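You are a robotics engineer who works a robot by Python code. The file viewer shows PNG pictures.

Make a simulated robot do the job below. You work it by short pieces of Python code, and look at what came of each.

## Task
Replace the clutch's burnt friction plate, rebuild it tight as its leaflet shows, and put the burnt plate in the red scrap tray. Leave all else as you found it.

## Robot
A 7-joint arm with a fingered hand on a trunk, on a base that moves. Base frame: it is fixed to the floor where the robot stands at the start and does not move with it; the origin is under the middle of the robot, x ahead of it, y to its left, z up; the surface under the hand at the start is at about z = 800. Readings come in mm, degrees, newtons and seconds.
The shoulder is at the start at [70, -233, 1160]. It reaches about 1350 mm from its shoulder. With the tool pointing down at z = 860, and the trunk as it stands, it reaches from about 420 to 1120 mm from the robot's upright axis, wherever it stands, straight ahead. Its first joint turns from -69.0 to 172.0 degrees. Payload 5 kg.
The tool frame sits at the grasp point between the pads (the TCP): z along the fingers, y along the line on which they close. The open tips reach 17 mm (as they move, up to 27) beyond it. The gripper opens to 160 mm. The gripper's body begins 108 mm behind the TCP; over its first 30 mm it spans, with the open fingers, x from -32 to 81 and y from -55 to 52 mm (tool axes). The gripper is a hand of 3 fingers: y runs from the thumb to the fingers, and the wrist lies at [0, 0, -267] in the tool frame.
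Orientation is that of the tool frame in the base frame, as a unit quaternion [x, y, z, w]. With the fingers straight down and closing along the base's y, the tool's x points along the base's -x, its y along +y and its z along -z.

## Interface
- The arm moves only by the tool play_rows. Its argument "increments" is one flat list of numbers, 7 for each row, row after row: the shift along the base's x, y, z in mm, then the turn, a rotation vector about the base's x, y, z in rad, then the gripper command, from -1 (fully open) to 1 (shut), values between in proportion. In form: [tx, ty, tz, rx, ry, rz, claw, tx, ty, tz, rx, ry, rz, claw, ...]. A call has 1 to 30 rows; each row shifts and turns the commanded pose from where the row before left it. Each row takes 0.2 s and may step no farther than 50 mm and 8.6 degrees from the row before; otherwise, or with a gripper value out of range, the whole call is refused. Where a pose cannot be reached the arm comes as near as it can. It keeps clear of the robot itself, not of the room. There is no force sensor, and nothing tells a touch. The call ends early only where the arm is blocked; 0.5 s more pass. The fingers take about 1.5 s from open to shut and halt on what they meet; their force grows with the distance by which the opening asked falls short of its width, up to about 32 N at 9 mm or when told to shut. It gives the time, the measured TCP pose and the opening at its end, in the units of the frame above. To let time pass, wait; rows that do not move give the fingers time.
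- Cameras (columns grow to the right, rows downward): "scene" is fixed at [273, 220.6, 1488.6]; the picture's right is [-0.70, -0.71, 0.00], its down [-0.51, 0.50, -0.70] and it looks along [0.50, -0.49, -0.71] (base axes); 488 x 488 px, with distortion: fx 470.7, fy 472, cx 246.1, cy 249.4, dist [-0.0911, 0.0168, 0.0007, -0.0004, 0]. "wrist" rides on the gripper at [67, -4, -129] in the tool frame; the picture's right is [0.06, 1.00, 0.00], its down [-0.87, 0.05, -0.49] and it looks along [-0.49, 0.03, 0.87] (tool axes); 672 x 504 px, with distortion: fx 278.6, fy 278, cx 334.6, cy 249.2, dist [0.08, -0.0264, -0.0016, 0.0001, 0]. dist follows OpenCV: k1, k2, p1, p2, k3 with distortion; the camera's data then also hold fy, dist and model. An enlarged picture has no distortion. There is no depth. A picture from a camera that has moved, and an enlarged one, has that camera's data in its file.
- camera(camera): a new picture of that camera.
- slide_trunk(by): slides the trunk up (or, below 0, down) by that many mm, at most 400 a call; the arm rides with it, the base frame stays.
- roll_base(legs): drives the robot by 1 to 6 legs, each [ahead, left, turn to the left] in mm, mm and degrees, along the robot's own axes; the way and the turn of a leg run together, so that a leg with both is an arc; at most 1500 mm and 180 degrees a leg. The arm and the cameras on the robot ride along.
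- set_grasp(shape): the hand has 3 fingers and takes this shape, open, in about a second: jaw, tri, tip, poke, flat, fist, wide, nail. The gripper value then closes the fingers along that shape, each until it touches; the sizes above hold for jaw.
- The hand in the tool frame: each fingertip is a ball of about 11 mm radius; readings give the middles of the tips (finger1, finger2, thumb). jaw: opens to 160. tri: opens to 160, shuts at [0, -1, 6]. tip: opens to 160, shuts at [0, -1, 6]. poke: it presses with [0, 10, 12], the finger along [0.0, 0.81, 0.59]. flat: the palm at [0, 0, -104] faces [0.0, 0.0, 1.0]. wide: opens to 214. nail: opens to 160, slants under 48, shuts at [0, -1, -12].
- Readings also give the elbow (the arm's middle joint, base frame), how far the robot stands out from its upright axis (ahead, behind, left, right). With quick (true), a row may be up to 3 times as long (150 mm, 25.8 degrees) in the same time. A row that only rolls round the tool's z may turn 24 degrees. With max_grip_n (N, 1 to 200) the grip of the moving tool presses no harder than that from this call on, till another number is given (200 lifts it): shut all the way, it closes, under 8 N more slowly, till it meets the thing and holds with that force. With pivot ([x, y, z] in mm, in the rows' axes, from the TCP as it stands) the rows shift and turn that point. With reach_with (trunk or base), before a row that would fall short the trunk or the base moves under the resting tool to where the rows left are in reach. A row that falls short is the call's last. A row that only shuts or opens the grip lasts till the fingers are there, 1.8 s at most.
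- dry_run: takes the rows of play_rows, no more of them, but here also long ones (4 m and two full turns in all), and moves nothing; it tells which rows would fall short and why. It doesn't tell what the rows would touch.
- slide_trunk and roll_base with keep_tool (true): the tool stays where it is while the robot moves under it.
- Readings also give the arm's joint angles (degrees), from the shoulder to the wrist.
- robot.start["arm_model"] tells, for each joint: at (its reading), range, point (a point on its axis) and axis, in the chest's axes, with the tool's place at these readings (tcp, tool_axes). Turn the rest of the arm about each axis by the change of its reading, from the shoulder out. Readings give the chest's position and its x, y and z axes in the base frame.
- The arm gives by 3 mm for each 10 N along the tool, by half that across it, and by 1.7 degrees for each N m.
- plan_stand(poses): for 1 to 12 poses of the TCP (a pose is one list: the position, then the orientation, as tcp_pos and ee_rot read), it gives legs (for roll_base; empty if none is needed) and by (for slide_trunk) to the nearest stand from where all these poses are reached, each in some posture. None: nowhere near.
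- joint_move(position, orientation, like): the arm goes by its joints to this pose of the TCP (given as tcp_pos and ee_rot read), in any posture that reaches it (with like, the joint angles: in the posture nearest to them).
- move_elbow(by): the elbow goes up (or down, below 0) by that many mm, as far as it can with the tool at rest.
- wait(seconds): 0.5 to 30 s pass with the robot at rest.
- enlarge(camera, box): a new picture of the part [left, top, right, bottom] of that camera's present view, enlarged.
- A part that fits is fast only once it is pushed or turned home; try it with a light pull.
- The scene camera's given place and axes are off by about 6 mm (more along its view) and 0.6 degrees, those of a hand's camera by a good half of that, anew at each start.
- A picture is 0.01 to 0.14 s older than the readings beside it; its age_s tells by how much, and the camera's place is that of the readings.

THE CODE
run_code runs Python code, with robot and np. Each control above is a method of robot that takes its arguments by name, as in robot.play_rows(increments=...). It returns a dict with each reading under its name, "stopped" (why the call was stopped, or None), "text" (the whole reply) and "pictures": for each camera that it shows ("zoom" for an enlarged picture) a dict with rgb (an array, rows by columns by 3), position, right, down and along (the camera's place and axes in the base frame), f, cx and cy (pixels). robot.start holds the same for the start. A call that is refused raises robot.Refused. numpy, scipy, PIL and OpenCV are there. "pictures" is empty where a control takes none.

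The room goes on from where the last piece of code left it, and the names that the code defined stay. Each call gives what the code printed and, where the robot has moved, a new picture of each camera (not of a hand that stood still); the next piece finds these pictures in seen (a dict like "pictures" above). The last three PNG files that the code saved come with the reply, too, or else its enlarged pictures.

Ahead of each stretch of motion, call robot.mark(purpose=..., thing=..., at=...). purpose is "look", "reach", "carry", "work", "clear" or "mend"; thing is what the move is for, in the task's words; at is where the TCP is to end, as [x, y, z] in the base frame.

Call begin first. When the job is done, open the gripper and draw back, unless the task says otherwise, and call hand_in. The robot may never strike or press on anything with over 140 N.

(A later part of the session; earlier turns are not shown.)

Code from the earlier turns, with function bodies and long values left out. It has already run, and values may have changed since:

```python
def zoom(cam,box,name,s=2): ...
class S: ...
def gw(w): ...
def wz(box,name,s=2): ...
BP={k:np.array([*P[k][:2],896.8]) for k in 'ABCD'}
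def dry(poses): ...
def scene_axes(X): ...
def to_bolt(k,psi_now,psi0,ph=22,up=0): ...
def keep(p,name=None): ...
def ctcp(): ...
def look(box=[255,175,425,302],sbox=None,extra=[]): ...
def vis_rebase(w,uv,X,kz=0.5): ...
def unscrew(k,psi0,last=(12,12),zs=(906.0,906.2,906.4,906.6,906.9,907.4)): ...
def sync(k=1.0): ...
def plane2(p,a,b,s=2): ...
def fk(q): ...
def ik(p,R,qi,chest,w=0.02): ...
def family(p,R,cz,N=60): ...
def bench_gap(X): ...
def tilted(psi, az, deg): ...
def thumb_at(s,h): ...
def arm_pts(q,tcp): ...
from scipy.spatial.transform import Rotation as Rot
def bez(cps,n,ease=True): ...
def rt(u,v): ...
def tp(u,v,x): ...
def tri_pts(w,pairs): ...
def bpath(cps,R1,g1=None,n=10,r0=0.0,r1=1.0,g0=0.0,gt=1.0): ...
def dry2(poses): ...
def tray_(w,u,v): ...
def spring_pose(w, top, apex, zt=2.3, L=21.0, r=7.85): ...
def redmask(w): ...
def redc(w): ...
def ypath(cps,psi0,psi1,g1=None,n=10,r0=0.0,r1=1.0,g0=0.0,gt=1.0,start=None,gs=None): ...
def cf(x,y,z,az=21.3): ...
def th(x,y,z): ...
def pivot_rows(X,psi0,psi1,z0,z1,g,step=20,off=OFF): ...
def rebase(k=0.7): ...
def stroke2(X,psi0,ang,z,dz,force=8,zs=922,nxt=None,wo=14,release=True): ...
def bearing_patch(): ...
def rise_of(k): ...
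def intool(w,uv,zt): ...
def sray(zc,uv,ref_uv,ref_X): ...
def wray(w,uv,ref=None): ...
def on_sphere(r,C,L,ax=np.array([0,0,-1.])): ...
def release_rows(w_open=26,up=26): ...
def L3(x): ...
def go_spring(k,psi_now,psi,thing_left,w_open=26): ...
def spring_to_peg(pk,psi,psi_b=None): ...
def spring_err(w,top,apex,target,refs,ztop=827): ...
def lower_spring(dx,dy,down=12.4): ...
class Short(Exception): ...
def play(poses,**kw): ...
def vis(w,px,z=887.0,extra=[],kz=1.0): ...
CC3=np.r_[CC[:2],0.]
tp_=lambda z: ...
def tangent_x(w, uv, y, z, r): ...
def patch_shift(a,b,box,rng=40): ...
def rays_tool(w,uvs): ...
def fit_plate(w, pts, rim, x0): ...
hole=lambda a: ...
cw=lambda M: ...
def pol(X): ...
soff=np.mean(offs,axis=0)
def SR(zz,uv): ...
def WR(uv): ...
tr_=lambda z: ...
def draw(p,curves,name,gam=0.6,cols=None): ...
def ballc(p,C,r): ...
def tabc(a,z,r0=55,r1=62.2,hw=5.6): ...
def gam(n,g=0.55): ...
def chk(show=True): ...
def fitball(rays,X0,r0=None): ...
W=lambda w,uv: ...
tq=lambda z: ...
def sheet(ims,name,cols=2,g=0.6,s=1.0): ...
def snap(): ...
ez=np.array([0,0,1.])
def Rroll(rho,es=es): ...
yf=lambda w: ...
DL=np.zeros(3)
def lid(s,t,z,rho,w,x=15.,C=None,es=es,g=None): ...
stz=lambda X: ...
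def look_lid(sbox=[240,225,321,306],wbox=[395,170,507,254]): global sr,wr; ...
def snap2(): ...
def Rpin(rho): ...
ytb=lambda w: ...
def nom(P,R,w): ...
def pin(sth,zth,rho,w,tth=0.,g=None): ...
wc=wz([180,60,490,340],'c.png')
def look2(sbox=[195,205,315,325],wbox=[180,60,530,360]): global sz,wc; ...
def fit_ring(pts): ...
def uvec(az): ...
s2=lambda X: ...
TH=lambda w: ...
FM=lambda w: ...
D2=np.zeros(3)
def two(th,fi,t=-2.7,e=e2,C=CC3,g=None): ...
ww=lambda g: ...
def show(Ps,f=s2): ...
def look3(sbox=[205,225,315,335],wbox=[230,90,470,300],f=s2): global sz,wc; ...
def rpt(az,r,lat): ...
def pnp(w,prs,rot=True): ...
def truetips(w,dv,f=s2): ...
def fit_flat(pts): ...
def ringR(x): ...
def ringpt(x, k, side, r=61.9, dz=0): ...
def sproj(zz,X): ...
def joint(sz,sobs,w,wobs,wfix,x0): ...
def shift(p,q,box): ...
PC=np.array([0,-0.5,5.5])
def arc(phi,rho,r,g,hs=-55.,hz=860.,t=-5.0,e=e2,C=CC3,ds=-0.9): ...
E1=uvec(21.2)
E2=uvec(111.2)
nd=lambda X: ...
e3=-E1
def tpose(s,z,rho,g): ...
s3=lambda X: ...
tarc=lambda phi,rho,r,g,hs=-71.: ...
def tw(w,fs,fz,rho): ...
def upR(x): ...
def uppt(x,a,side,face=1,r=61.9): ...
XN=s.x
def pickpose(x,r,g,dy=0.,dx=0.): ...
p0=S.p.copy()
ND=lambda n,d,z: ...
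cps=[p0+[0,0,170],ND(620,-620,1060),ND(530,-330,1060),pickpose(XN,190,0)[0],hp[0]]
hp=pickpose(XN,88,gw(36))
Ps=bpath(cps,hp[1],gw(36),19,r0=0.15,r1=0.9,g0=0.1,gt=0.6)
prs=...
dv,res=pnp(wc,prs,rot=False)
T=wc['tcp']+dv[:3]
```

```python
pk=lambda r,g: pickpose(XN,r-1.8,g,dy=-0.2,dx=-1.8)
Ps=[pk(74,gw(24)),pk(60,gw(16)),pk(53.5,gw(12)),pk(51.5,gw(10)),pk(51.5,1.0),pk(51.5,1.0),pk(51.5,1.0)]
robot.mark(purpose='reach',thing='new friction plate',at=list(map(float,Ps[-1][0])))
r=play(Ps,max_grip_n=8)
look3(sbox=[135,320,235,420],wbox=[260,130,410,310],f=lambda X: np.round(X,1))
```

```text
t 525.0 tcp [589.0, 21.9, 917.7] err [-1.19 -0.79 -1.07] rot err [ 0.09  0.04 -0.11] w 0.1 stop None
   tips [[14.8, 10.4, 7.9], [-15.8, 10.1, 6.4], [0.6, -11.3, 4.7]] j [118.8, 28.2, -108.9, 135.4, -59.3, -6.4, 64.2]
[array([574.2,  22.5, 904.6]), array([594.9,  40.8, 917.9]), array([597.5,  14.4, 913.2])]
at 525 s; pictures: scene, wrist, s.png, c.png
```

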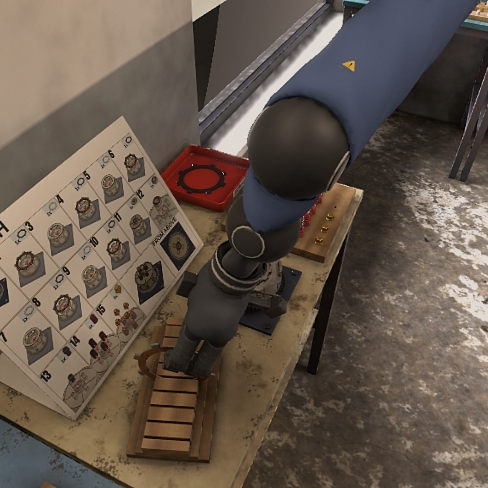

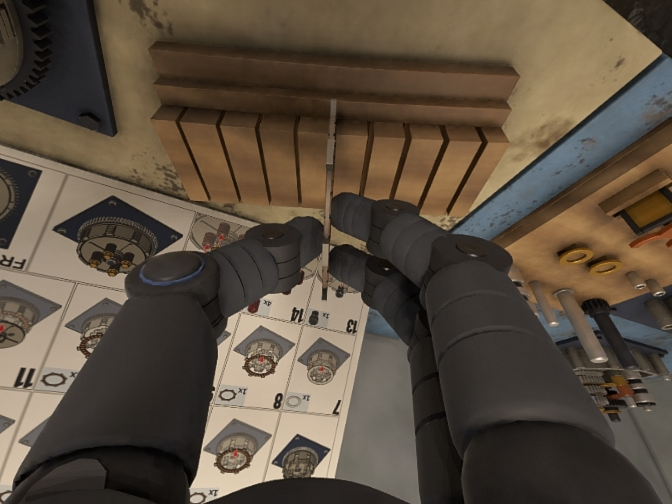

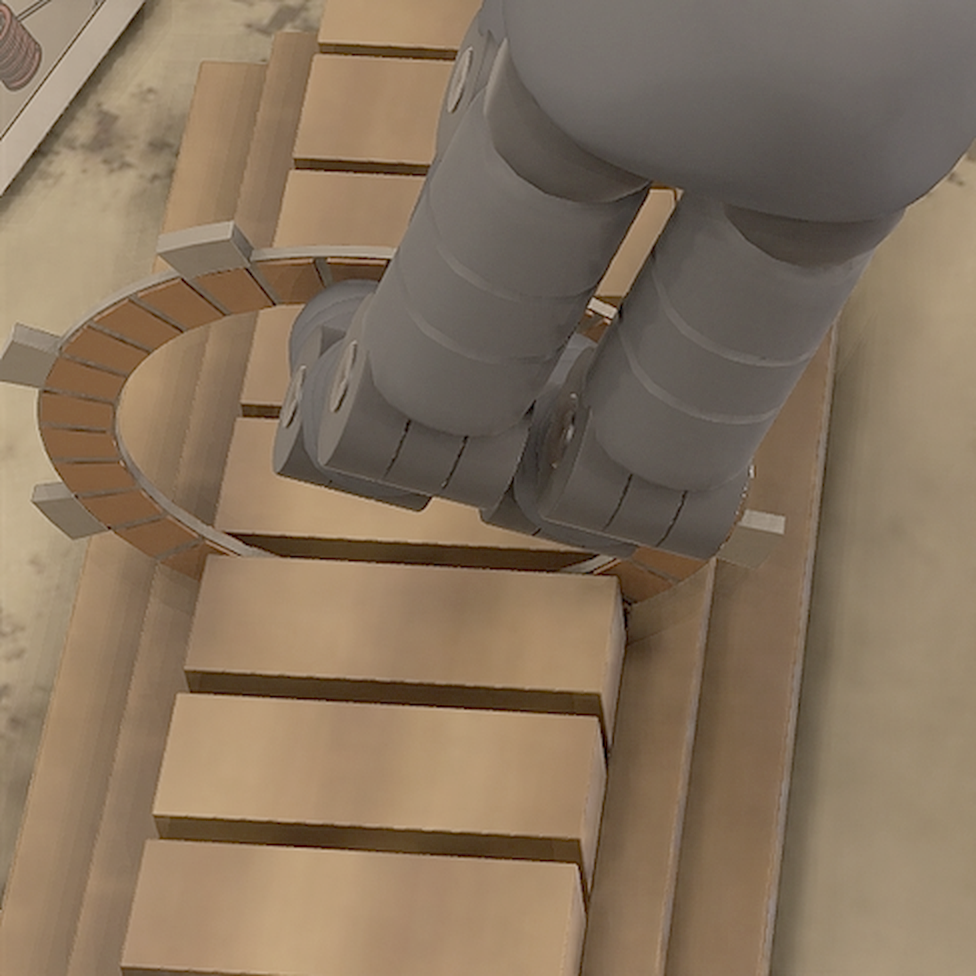

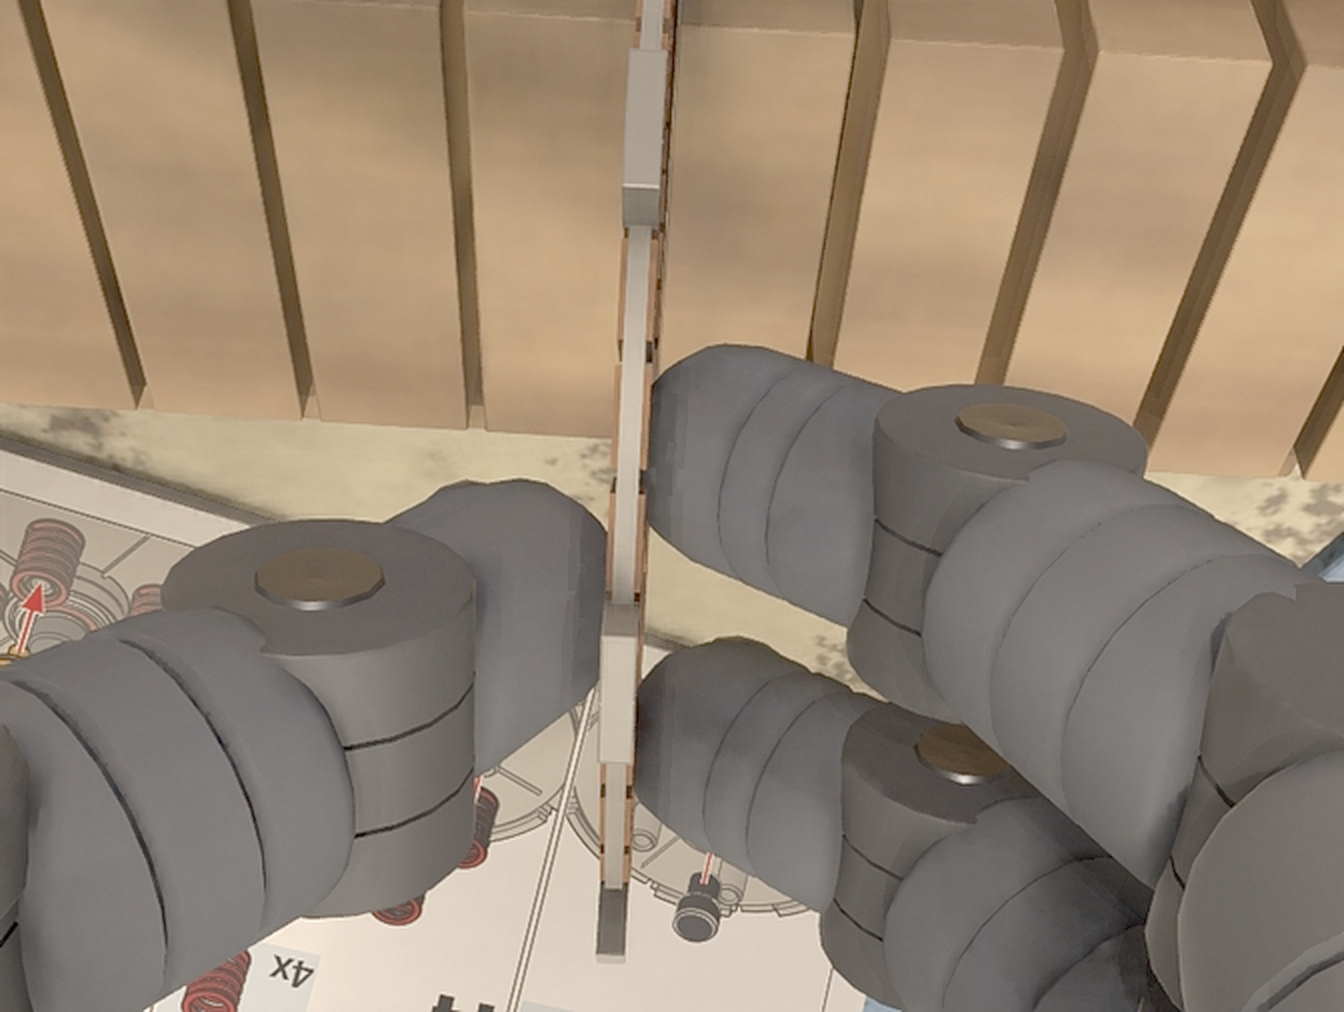

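```python
wgrip=wc; p0=S.p.copy(); Rk=S.R
robot.mark(purpose='carry',thing='new friction plate',at=list(map(float,p0+[0,0,45])))
r=play([(p0+[0,0,z],Rk,1.0) for z in (4,12,22,34,45)],max_grip_n=8)
look3(sbox=[125,290,245,410],wbox=[260,130,410,310],f=lambda X: np.round(X,1))
```

```text
t 526.5 tcp [589.1, 23.0, 962.3] err [-1.09  0.31 -1.47] rot err [-0.01 -0.02 -0.09] w 0.1 stop None
   tips [[15.0, 8.2, 7.2], [-14.8, 10.5, 6.5], [0.6, -11.3, 4.7]] j [122.6, 29.0, -106.6, 134.9, -60.2, -0.9, 64.7]
[array([575.5,  21.6, 949.8]), array([594. ,  41.6, 962. ]), array([597.6,  15.5, 957.8])]
at 526 s; pictures: scene, wrist, s.png, c.png
```

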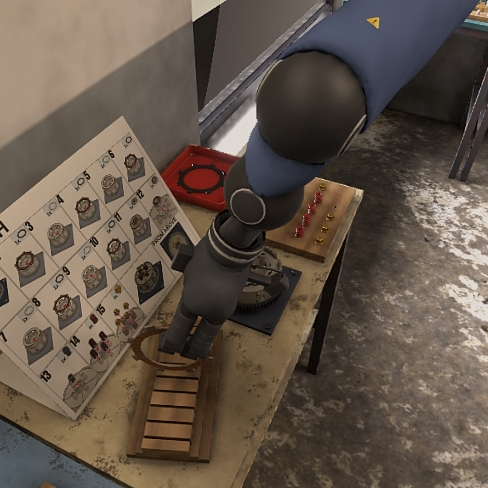

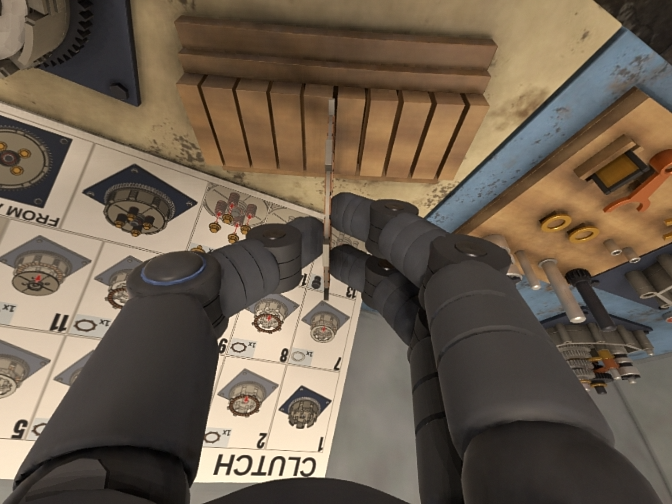

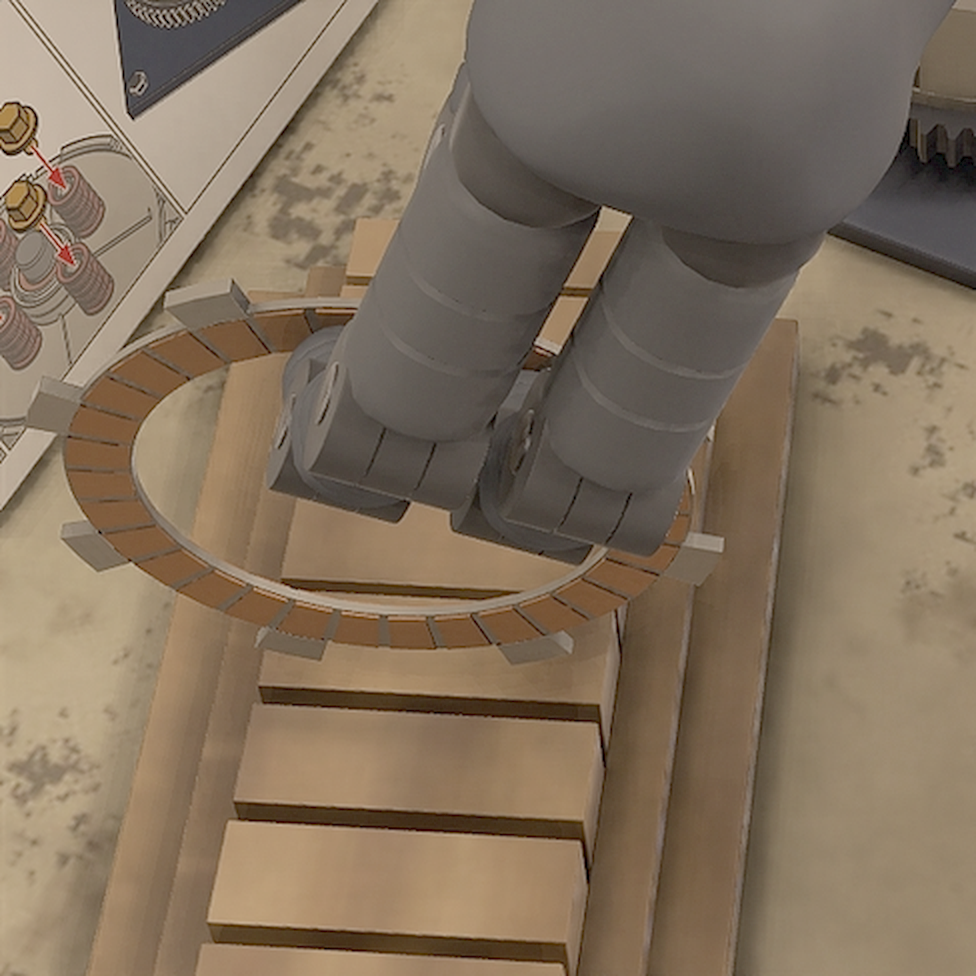

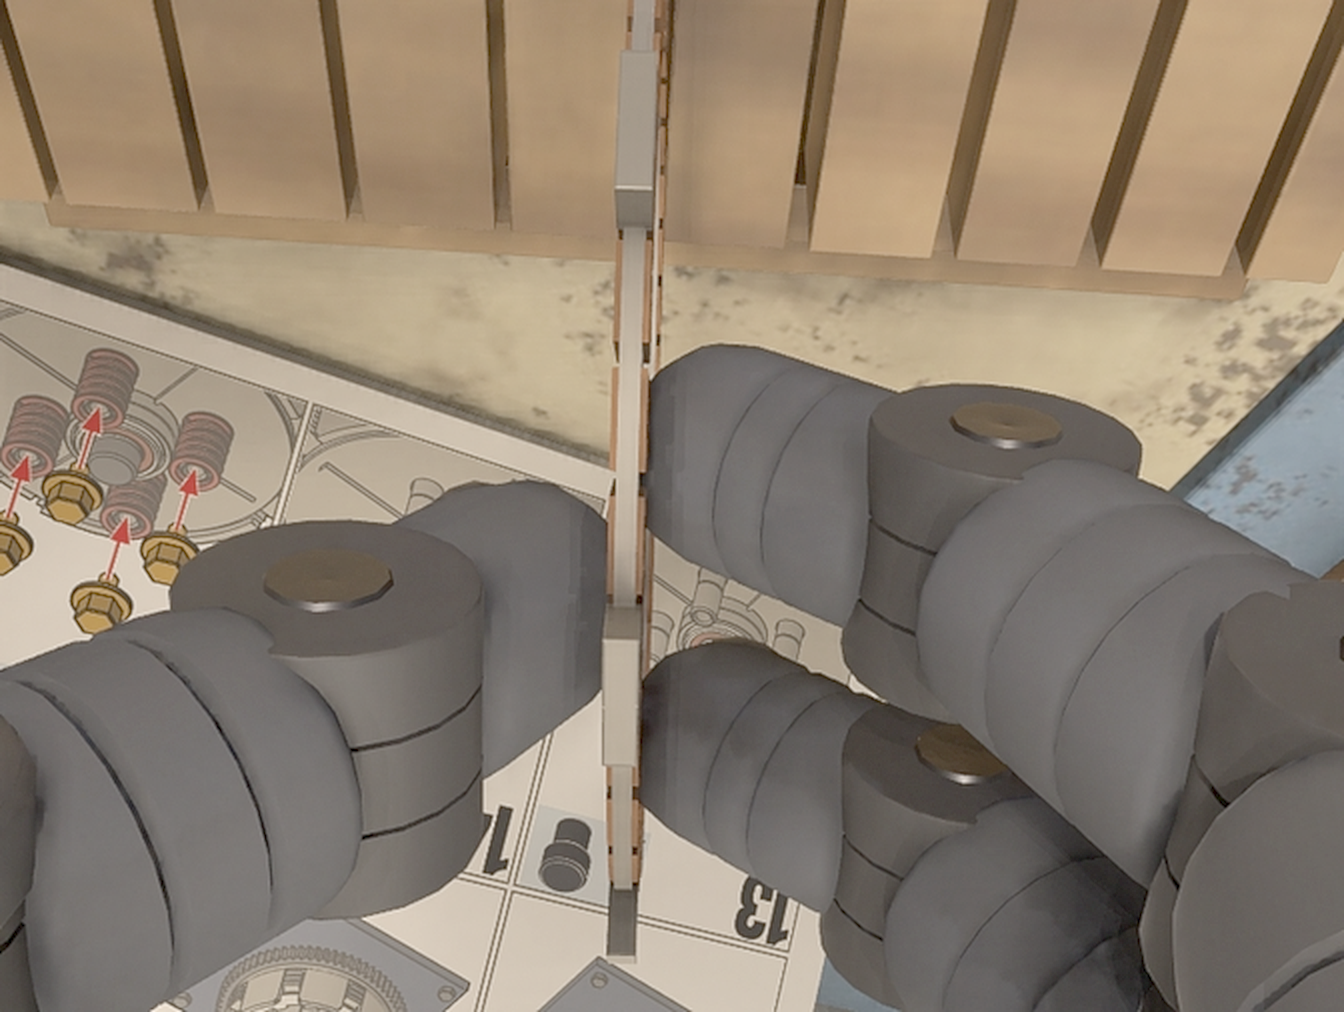

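```python
import inspect
from PIL import Image
a=robot.camera(camera='scene')['pictures']['scene']; b=robot.camera(camera='wrist')['pictures']['wrist']
Image.fromarray(a['rgb']).resize((976,976),Image.LANCZOS).save('a.png'); Image.fromarray(b['rgb']).resize((1344,1008),Image.LANCZOS).save('b.png')
z=zoom('scene',[205,225,315,335],'s.png'); gam('s.png')
print(e3,E1,E2,CC3,DL,D2,PC)
```

```text
[-0.93 -0.36 -0.  ] [0.93 0.36 0.  ] [-0.36  0.93  0.  ] [ 676.2 -192.1    0. ] [0. 0. 0.] [0. 0. 0.] [ 0.  -0.5  5.5]
at 526 s; pictures: a.png, b.png, s.png
```

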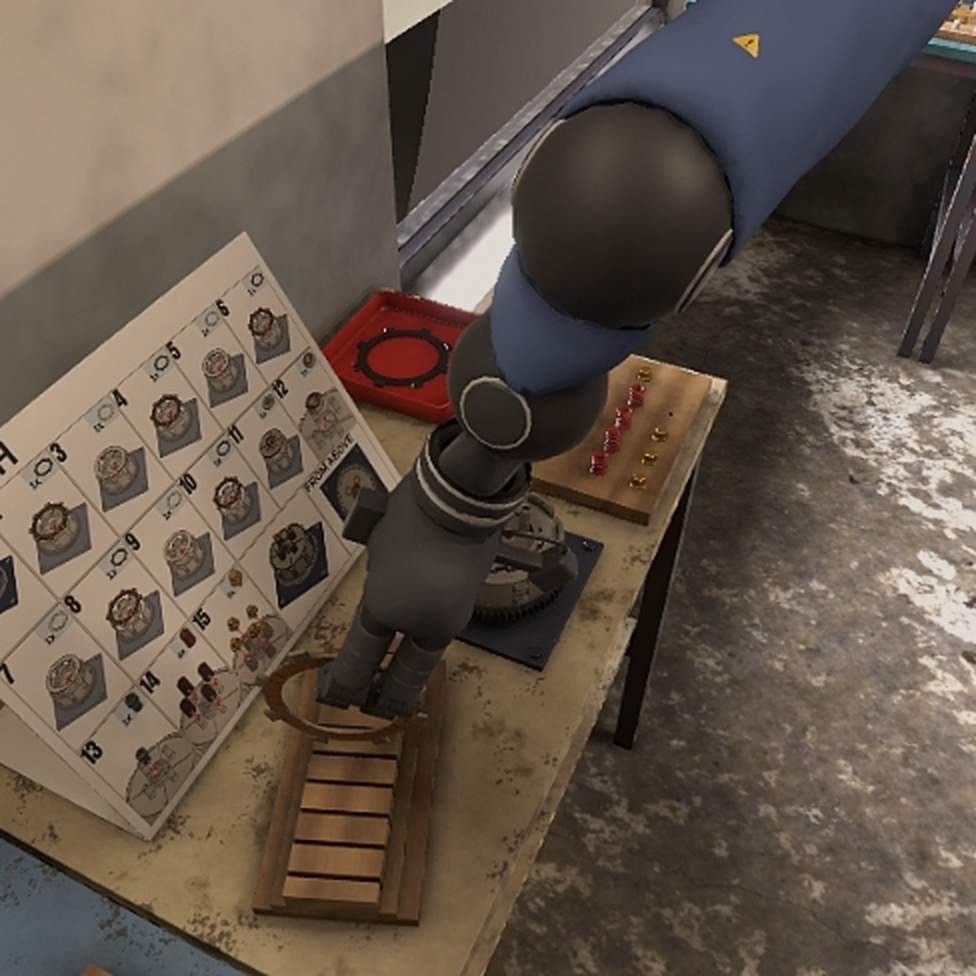

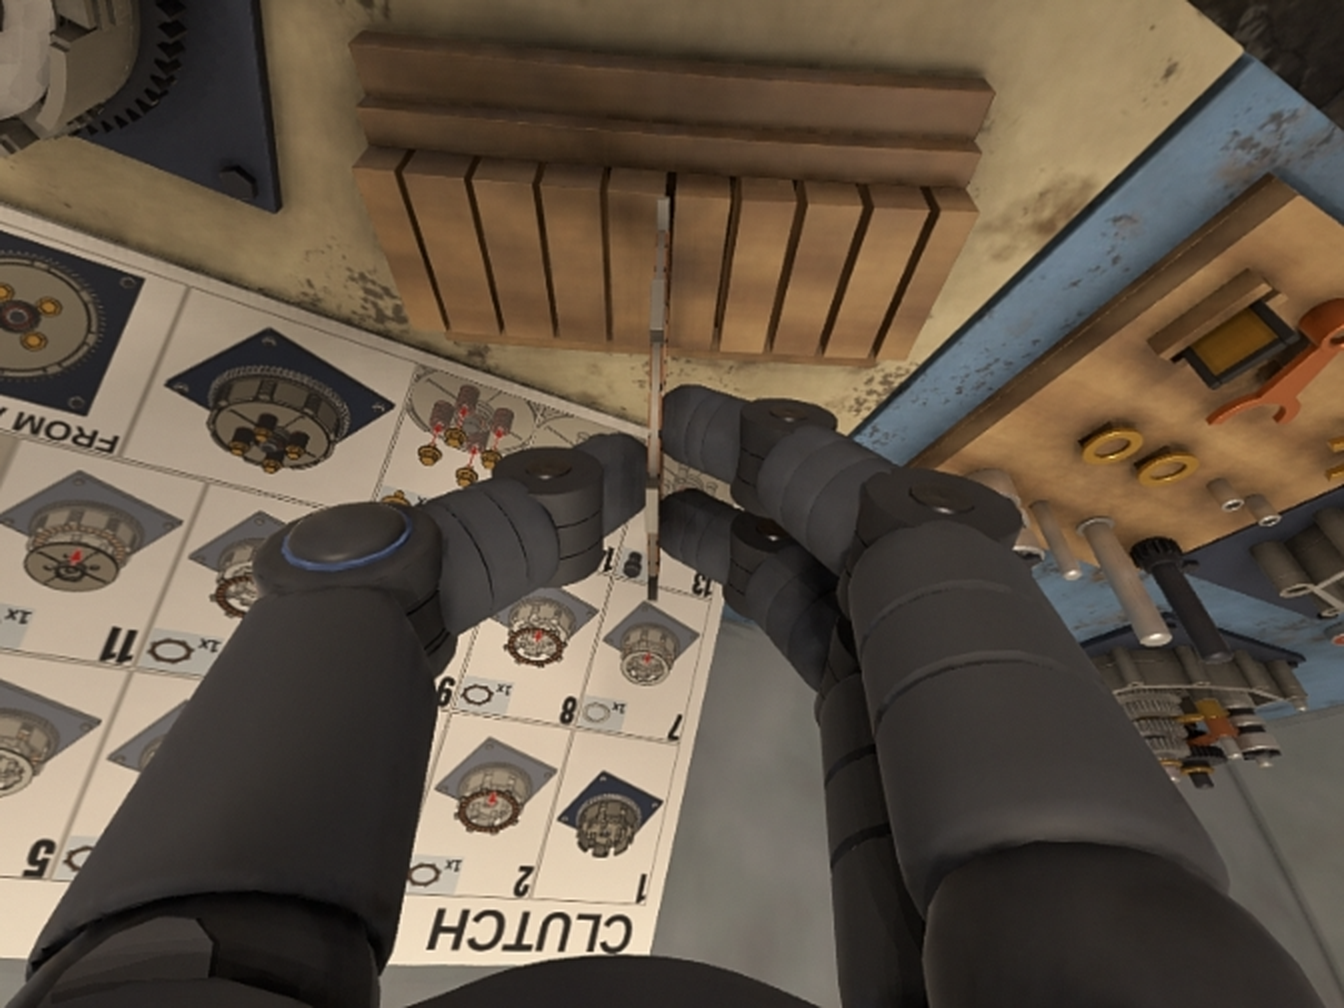

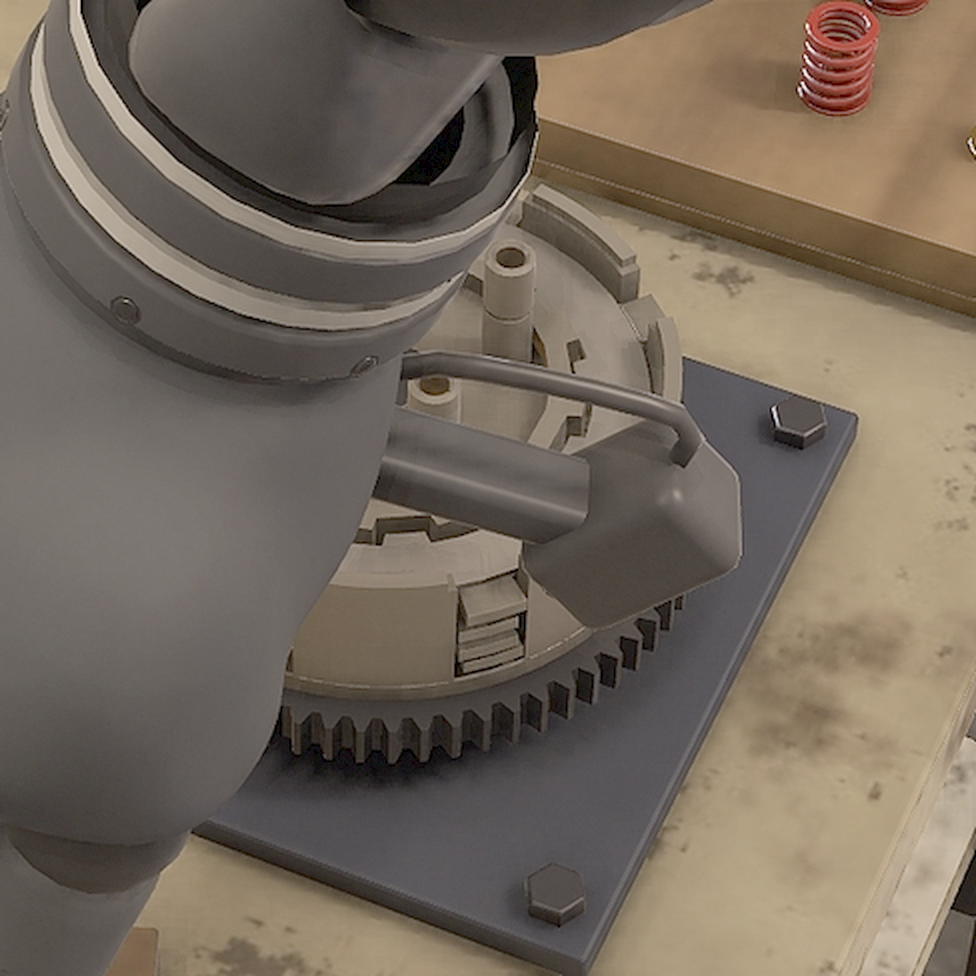

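```python
et=np.cross(ez,e3)
def s3(X): X=np.array(X,float)-CC3; return np.round([X@e3,X@et,X[2]],1)
def X3(s,t,z): return CC3+s*e3+t*et+z*ez
HT=np.array([0,-0.5,113.5])
def hinge(s,t,z,rho,HT=HT,g=1.0):
    R=Rroll(rho,e3); return (X3(s,t,z)-R.apply(HT),R,g)
for rho in (50,58,65):
    p,R,g=hinge(-58,0,890,rho); print(rho,p,s3(p))
    Ps=bpath([S.p+[0,-20,40],p+[-20,60,40],p],R,n=14)
    dry(Ps)
for j in robot.start['arm_model']['joints'] if 'joints' in robot.start['arm_model'] else []: print(j)
```

```text
50 [ 648.91 -202.68  962.57] [ 29.3   0.  962.6]
would fall short: row 8, 9, 10, 11, 12, 13, 14 (row 8: joint 3, 4 at its end (1 is at the shoulder); short by 7.0 mm and 2.0 degrees; the last pose is in reach with the trunk moved by 100.0 mm; with reach_with the robot looks for a place from which the rows are in reach)
fingertips at the last pose, as now bent (base frame): [[653.0, -217.0, 950.0], [640.0, -190.0, 950.0], [658.0, -199.0, 967.0]]
58 [ 640.29 -206.03  949.72] [ 38.5   0.  949.7]
would fall short: row 7, 8, 9, 10, 11, 12, 13, 14 (row 7: joint 4 at its end (1 is at the shoulder); short by 25.0 mm and 7.0 degrees; the last pose is in reach with the trunk moved by 150.0 mm; with reach_with the robot looks for a place from which the rows are in reach)
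fingertips at the last pose, as now bent (base frame): [[646.0, -220.0, 938.0], [633.0, -193.0, 937.0], [649.0, -203.0, 956.0]]
65 [ 634.17 -208.4   937.51] [ 45.1  -0.  937.5]
would fall short: row 6, 7, 8, 9, 10, 11, 12, 13, 14 (row 6: joint 4 at its end (1 is at the shoulder); short by 15.0 mm and 5.0 degrees; the last pose is in reach with the trunk moved by 150.0 mm; with reach_with the robot looks for a place from which the rows are in reach)
fingertips at the last pose, as now bent (base frame): [[641.0, -222.0, 926.0], [628.0, -195.0, 924.0], [642.0, -206.0, 945.0]]
at 526 s; pictures: scene, wrist
```

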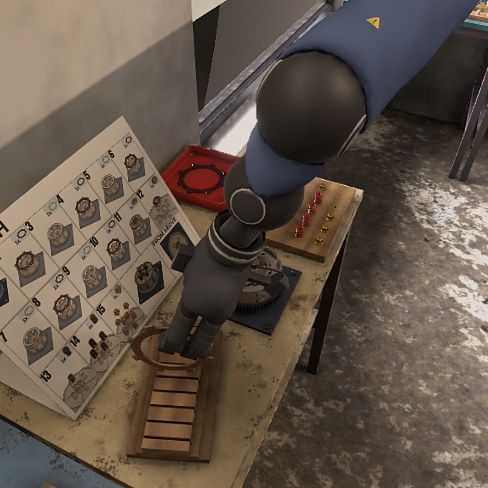

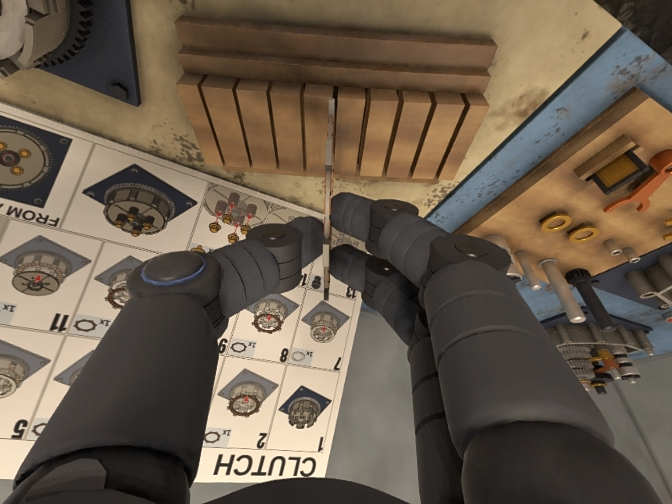

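```python
e3=uvec(246.2); et=np.cross(ez,e3)
for rho in (58,62):
    p,R,g=hinge(-58,0,890,rho); print(rho,p,s3(p))
    Ps=bpath([S.p+[0,-20,50],p+[-20,70,60],p],R,n=18)
    dry(Ps)
    # ring clearance on the way
    for q,Q,g in Ps:
        pts=np.array([q+Q.apply([62*np.sin(a),-0.5,51.5+62*np.cos(a)]) for a in np.radians(np.arange(0,360,15))])
        low=pts[np.argmin(pts[:,2])]
        print(np.round(q),np.round(low),'nmax %.0f'%max(pts@E1),'dist to clutch %.0f'%np.linalg.norm(low[:2]-CC3[:2]))
```

```text
58 [ 660.66 -227.34  949.72] [ 38.5  -0.  949.7]
every row is in reach
fingertips at the last pose, as now bent (base frame): [[674.0, -233.0, 938.0], [646.0, -222.0, 937.0], [664.0, -218.0, 956.0]]
[590.  21. 968.] [604.  28. 859.] nmax 634 dist to clutch 232
[591.  17. 973.] [609.  24. 865.] nmax 634 dist to clutch 227
[592.  11. 978.] [616.  19. 872.] nmax 632 dist to clutch 219
[594.   2. 984.] [624.  11. 879.] nmax 630 dist to clutch 210
[597.  -9. 989.] [633.   1. 886.] nmax 628 dist to clutch 198
[601. -24. 994.] [643. -11. 893.] nmax 625 dist to clutch 184
[606. -42. 997.] [654. -26. 899.] nmax 623 dist to clutch 168
[612. -62. 998.] [666. -42. 905.] nmax 620 dist to clutch 151
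[618. -84. 998.] [677. -59. 909.] nmax 619 dist to clutch 133
[ 625. -106.  996.] [688. -76. 912.] nmax 618 dist to clutch 117
[ 631. -128.  993.] [697. -92. 913.] nmax 619 dist to clutch 102
[ 638. -150.  988.] [ 706. -108.  913.] nmax 619 dist to clutch 89
[ 644. -169.  982.] [ 712. -122.  911.] nmax 620 dist to clutch 79
[ 649. -186.  975.] [ 709. -120.  907.] nmax 621 dist to clutch 80
[ 653. -201.  968.] [ 712. -130.  903.] nmax 622 dist to clutch 72
[ 656. -213.  961.] [ 713. -138.  899.] nmax 622 dist to clutch 66
[ 659. -221.  955.] [ 700. -135.  894.] nmax 622 dist to clutch 62
[ 661. -227.  950.] [ 700. -139.  890.] nmax 622 dist to clutch 58
62 [ 659.07 -230.94  942.84] [ 42.4   0.  942.8]
every row is in reach
fingertips at the last pose, as now bent (base frame): [[673.0, -236.0, 931.0], [644.0, -225.0, 930.0], [662.0, -223.0, 950.0]]
[590.  21. 968.] [604.  28. 859.] nmax 635 dist to clutch 231
[591.  17. 973.] [609.  24. 865.] nmax 634 dist to clutch 226
[592.  11. 978.] [616.  19. 872.] nmax 633 dist to clutch 219
[594.   2. 984.] [625.  11. 879.] nmax 630 dist to clutch 210
[597. -10. 988.] [634.   1. 886.] nmax 629 dist to clutch 198
[601. -25. 992.] [645. -11. 893.] nmax 626 dist to clutch 183
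[605. -43. 995.] [656. -26. 899.] nmax 624 dist to clutch 167
[611. -63. 995.] [668. -42. 904.] nmax 622 dist to clutch 150
[617. -85. 995.] [679. -59. 908.] nmax 620 dist to clutch 133
[ 624. -108.  992.] [689. -76. 910.] nmax 620 dist to clutch 117
[ 630. -131.  988.] [699. -93. 911.] nmax 620 dist to clutch 102
[ 636. -153.  982.] [ 707. -108.  911.] nmax 620 dist to clutch 89
[ 642. -172.  976.] [ 714. -122.  909.] nmax 621 dist to clutch 79
[ 647. -190.  968.] [ 710. -120.  907.] nmax 622 dist to clutch 80
[ 651. -204.  961.] [ 712. -130.  902.] nmax 622 dist to clutch 72
[ 655. -216.  954.] [ 714. -138.  898.] nmax 622 dist to clutch 66
[ 657. -225.  948.] [ 700. -135.  894.] nmax 622 dist to clutch 62
[ 659. -231.  943.] [ 700. -139.  890.] nmax 622 dist to clutch 58
at 526 s; pictures: scene, wrist
```

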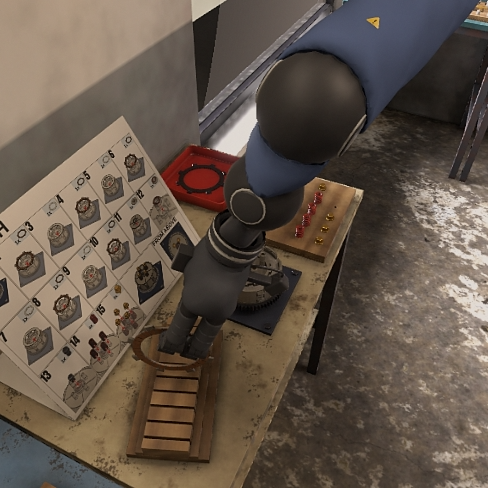

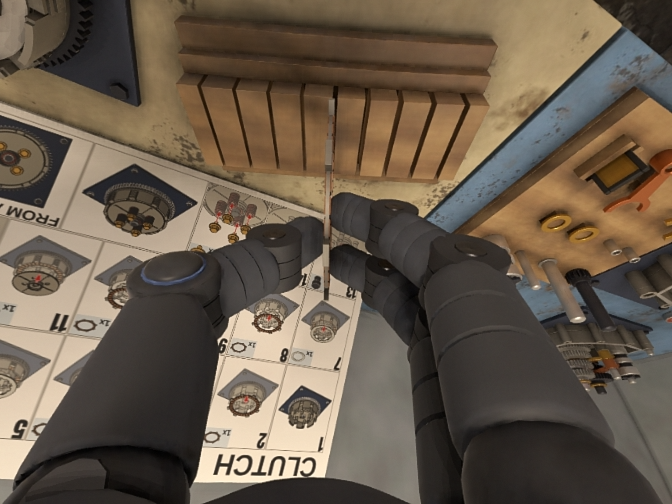

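```python
p,R,g=hinge(-62,0,893,60)
Ps=bpath([S.p+[0,-20,50],p+[-20,70,60],p],R,n=22)
Rs=[S.R]+[x[1] for x in Ps]; print(max(np.degrees((b*a.inv()).magnitude()) for a,b in zip(Rs,Rs[1:])))
robot.mark(purpose='carry',thing='new friction plate',at=[float(v) for v in p])
play(Ps)
print(S.last['tcp_pos'],S.last['width'],S.last['fingertips'],S.last['joint angles'])
look3(sbox=[195,215,315,335],wbox=[180,40,500,320],f=s3)
```

```text
6.451552585625983
t 531.4 tcp [662.4, -225.5, 948.1] err [ 0.95  0.04 -1.22] rot err [0.18 0.36 0.04] w 0.1 stop None
   tips [[15.0, 8.2, 7.2], [-15.4, 10.2, 5.9], [0.6, -11.3, 4.7]] j [105.1, 80.1, -110.7, 128.2, -25.8, 15.1, -100.8]
[662.4, -225.5, 948.1] 0.1 [[15.0, 8.2, 7.2], [-15.4, 10.2, 5.9], [0.6, -11.3, 4.7]] [105.1, 80.1, -110.7, 128.2, -25.8, 15.1, -100.8]
[array([ 34. ,  15.8, 937.3]), array([ 36.1, -14.6, 936.4]), array([ 26.4,   1.5, 955.5])]
at 531 s; pictures: scene, wrist, s.png, c.png
```

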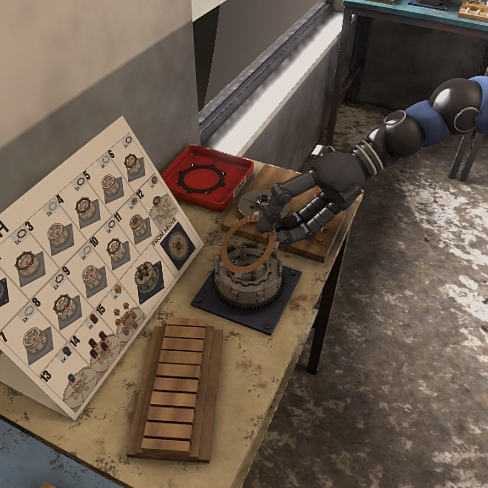

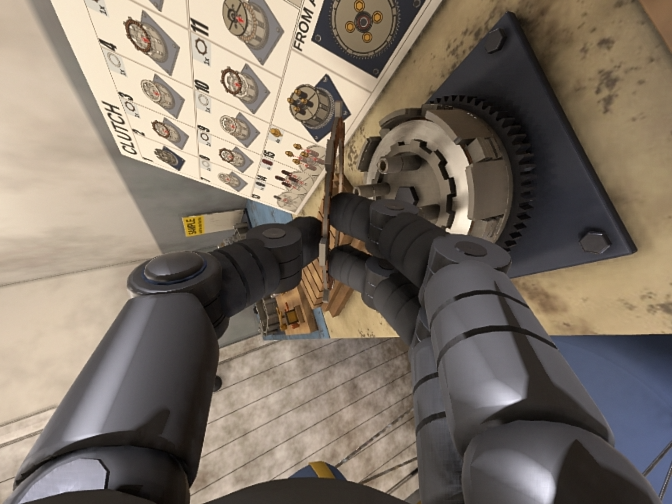

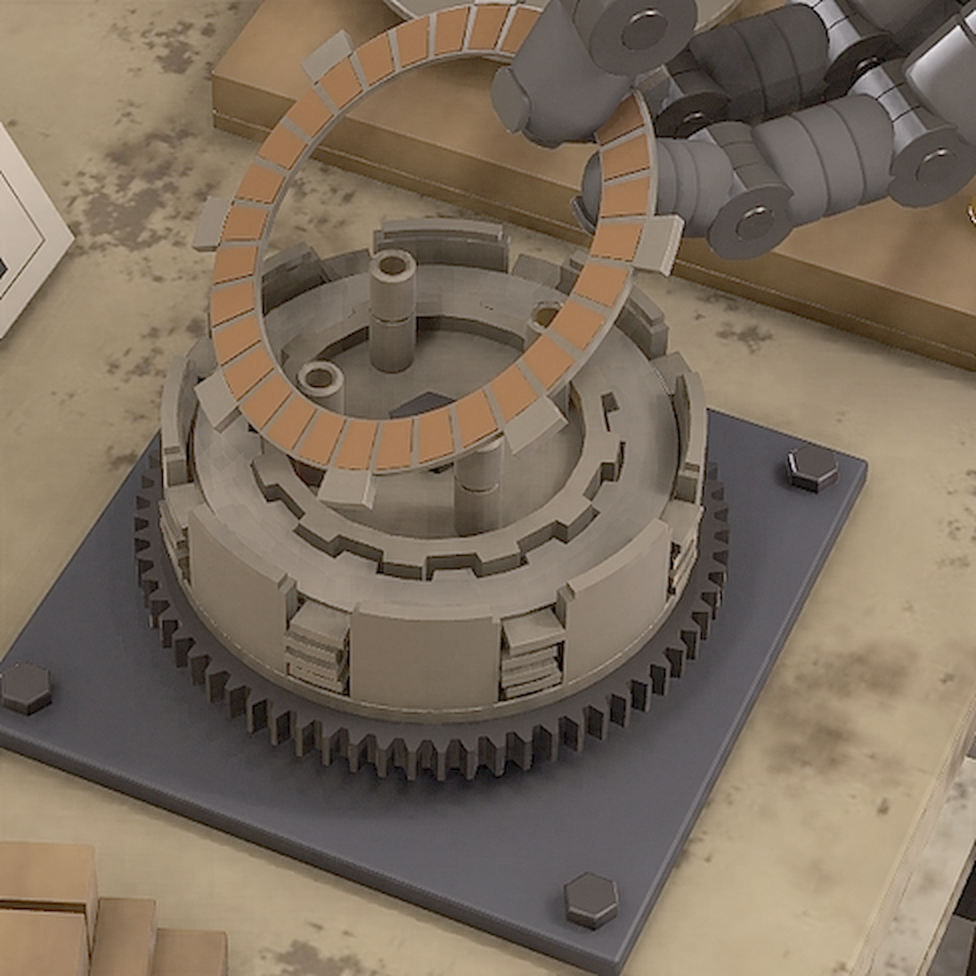

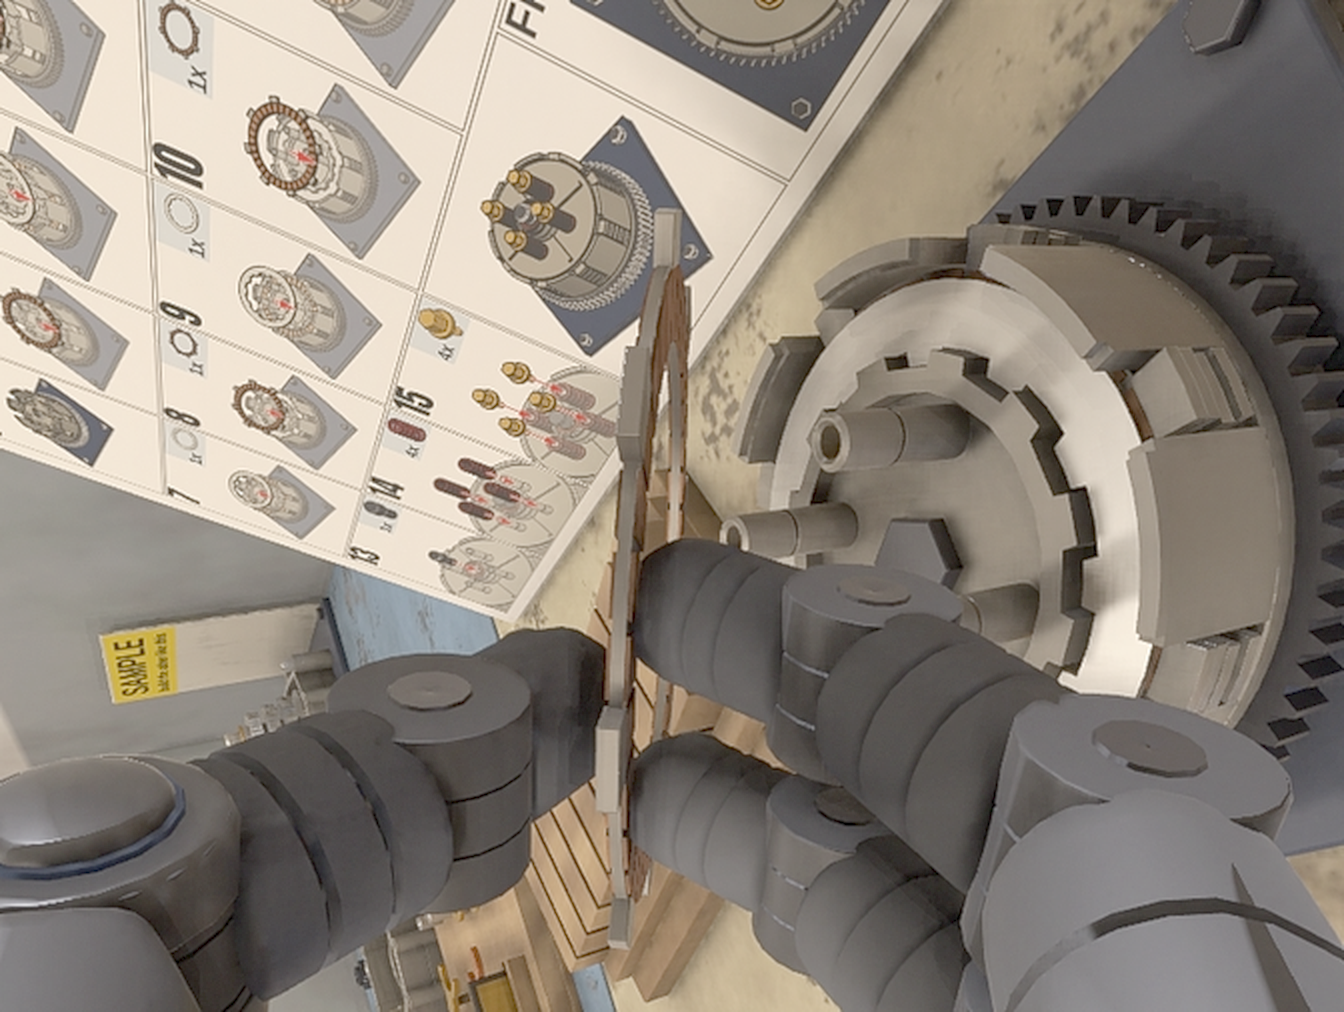

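```python
print(soff)
sz=zoom('scene',[207,211,289,293],'s.png'); gam('s.png')
wc=wz([290,90,430,310],'c.png'); gam('c.png')
```

```text
[-4.55 -7.17  1.74]
at 531 s; pictures: s.png, c.png
```

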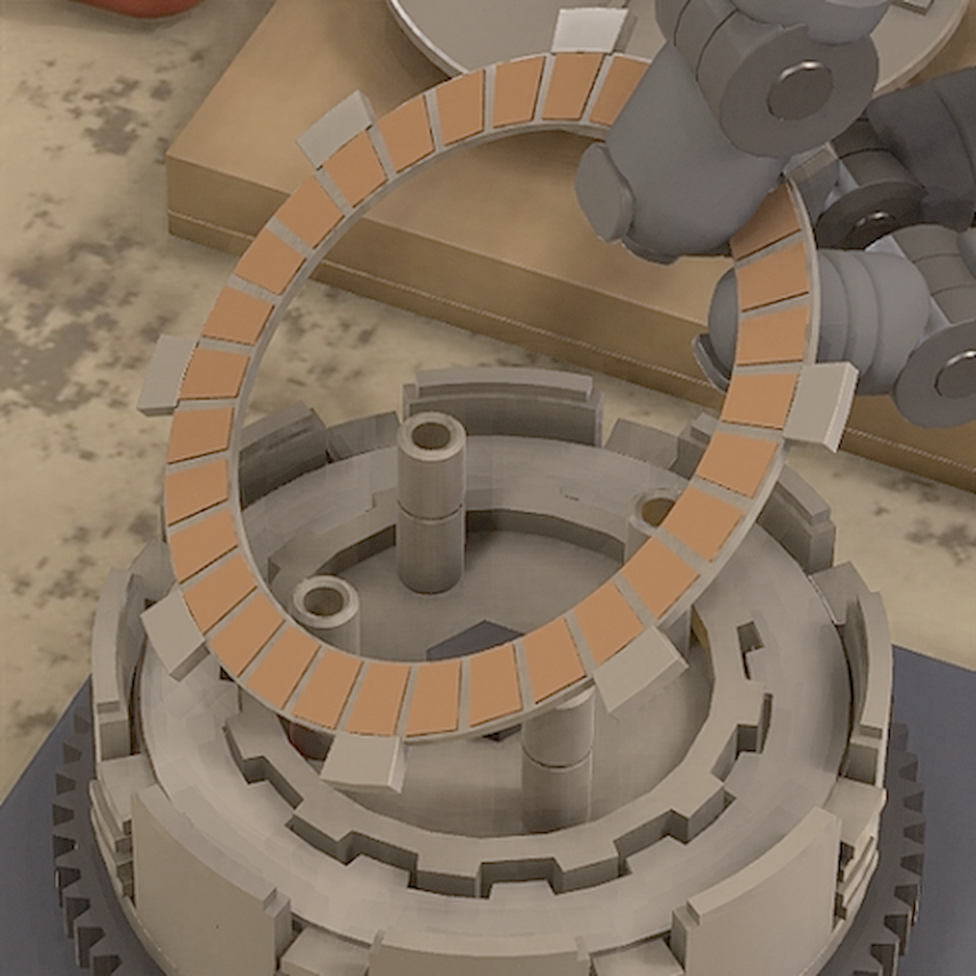

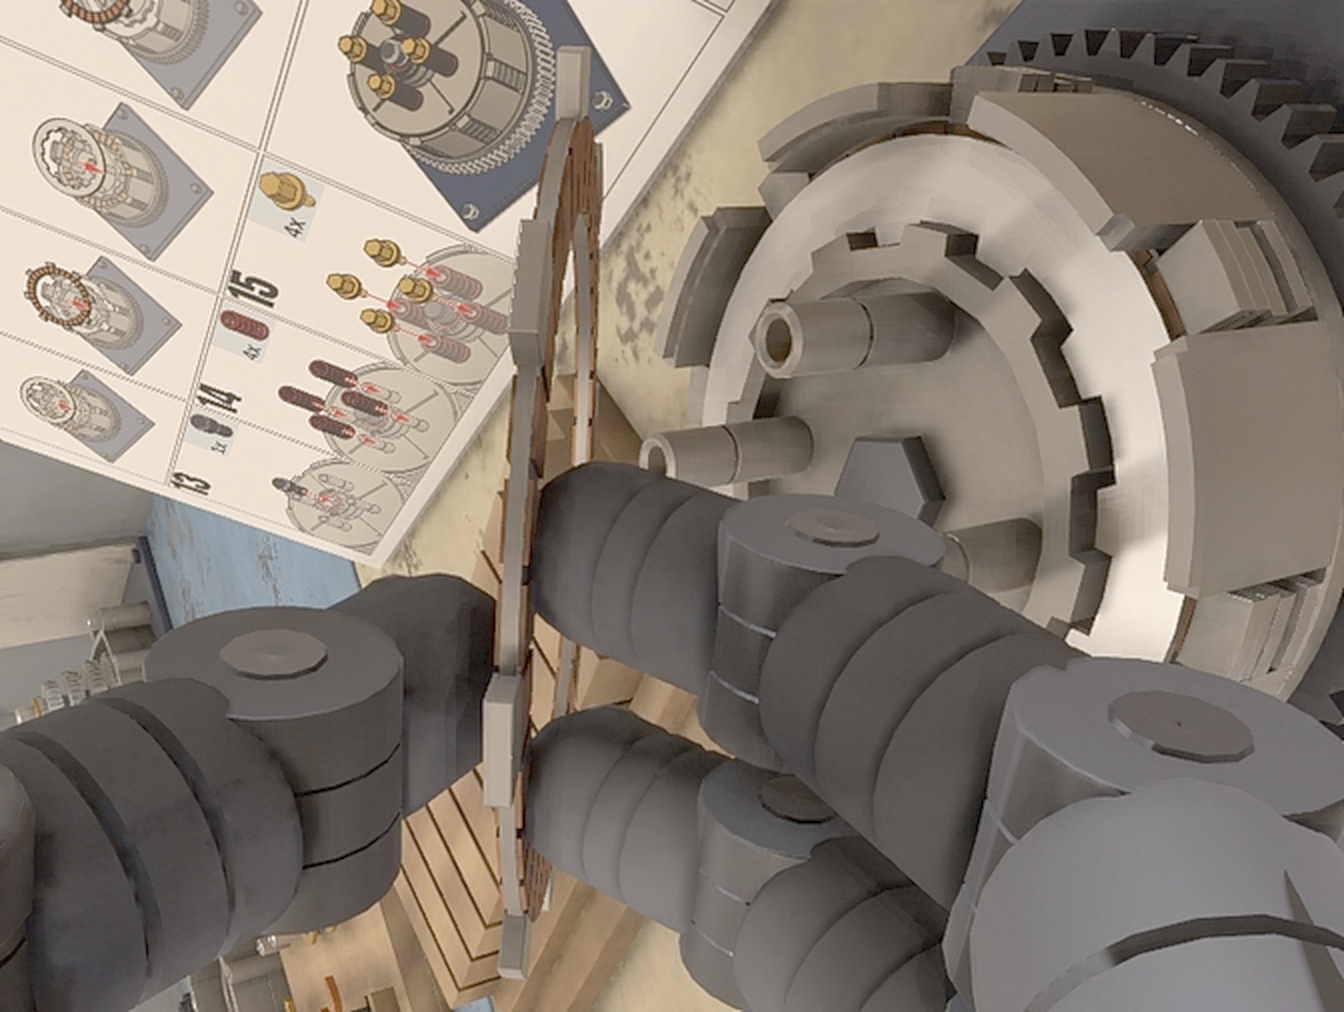

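```python
sobs=[((173,673),(1,1)),((141,614),(1,-1)),((321,778),(2,-1)),((388,787),(2,1)),((611,708),(3,-1)),((678,658),(3,1)),((825,444),(4,-1)),((845,363),(4,1)),((629,9),(6,-1)),((561,9),(6,1)),((358,91),(7,-1)),((298,138),(7,1)),((160,335),(0,-1)),((137,404),(0,1))]
wobs=[((489,676),(5,1)),((484,805),(5,-1)),((512,333),(6,-1)),((521,222),(6,1)),((560,48),(7,1)),((499,977),(4,-1))]
B3=lambda k: np.r_[BP[k][:2],887.]
wfix=[((773,338),B3('A')),((651,461),B3('C'))]
c0=S.p+S.R.apply([0,-0.5,51.5]); rv=-34*et
x,res=joint(sz,sobs,wc,wobs,wfix,np.r_[c0,rv[0],rv[1],21.2]); print(np.round(x,2),res)
print('centre',s3(x[:3]),'normal',np.round(ringR(x).apply(ez)@np.array([e3,et,ez]).T,3))
for k in range(8): print(k,s3(ringpt(x,k,-1)),s3(ringpt(x,k,1)))
for k,uv in (('A',(431,434)),('C',(325,599))): print(k,sproj(sz,B3(k)),uv)
xr=x.copy()
```

```text
[ 677.73 -190.23  922.32  -32.49   13.02   21.81   -1.45   -2.89   -0.48   -0.29   -0.42   -0.12] [-2.4 -0.1  0.   1.1 -0.2  0.3 -0.2 -0.9 -0.7  1.4 -0.5  0.1  0.5 -1.6  1.9 -0.5 -0.3 -0.9  0.7 -0.7 -0.2 -0.6 -0.3  0.5  0.6  0.1  0.2  1.4 -0.8  6.7  0.4
 -2.6 -0.8 -2.6  0.  -0.7  1.1  0.8  1.6 -1.4 -0.7 -0.5  0.1  0.3 -1.  -1.9 -0.3 -1.  -1.4 -0.4]
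centre [ -2.3   0.6 922.3] normal [-0.57 -0.02  0.82]
0 [-35.4  48.5 900.3] [-42.3  40.  895.3]
1 [-53.1   6.4 886.9] [-53.   -5.6 886.7]
2 [-41.1 -39.1 894.2] [-34.  -47.5 899. ]
3 [ -6.3 -61.3 918. ] [  3.5 -61.2 924.9]
4 [ 30.8 -47.2 944.3] [ 37.6 -38.7 949.3]
5 [ 48.5  -5.1 957.7] [ 48.3   6.9 957.9]
6 [ 36.4  40.4 950.4] [ 29.3  48.8 945.6]
7 [  1.7  62.6 926.6] [ -8.2  62.5 919.7]
A [430.97 432.6 ] (431, 434)
C [323.   599.35] (325, 599)
at 531 s; pictures: none, as the robot has not moved
```

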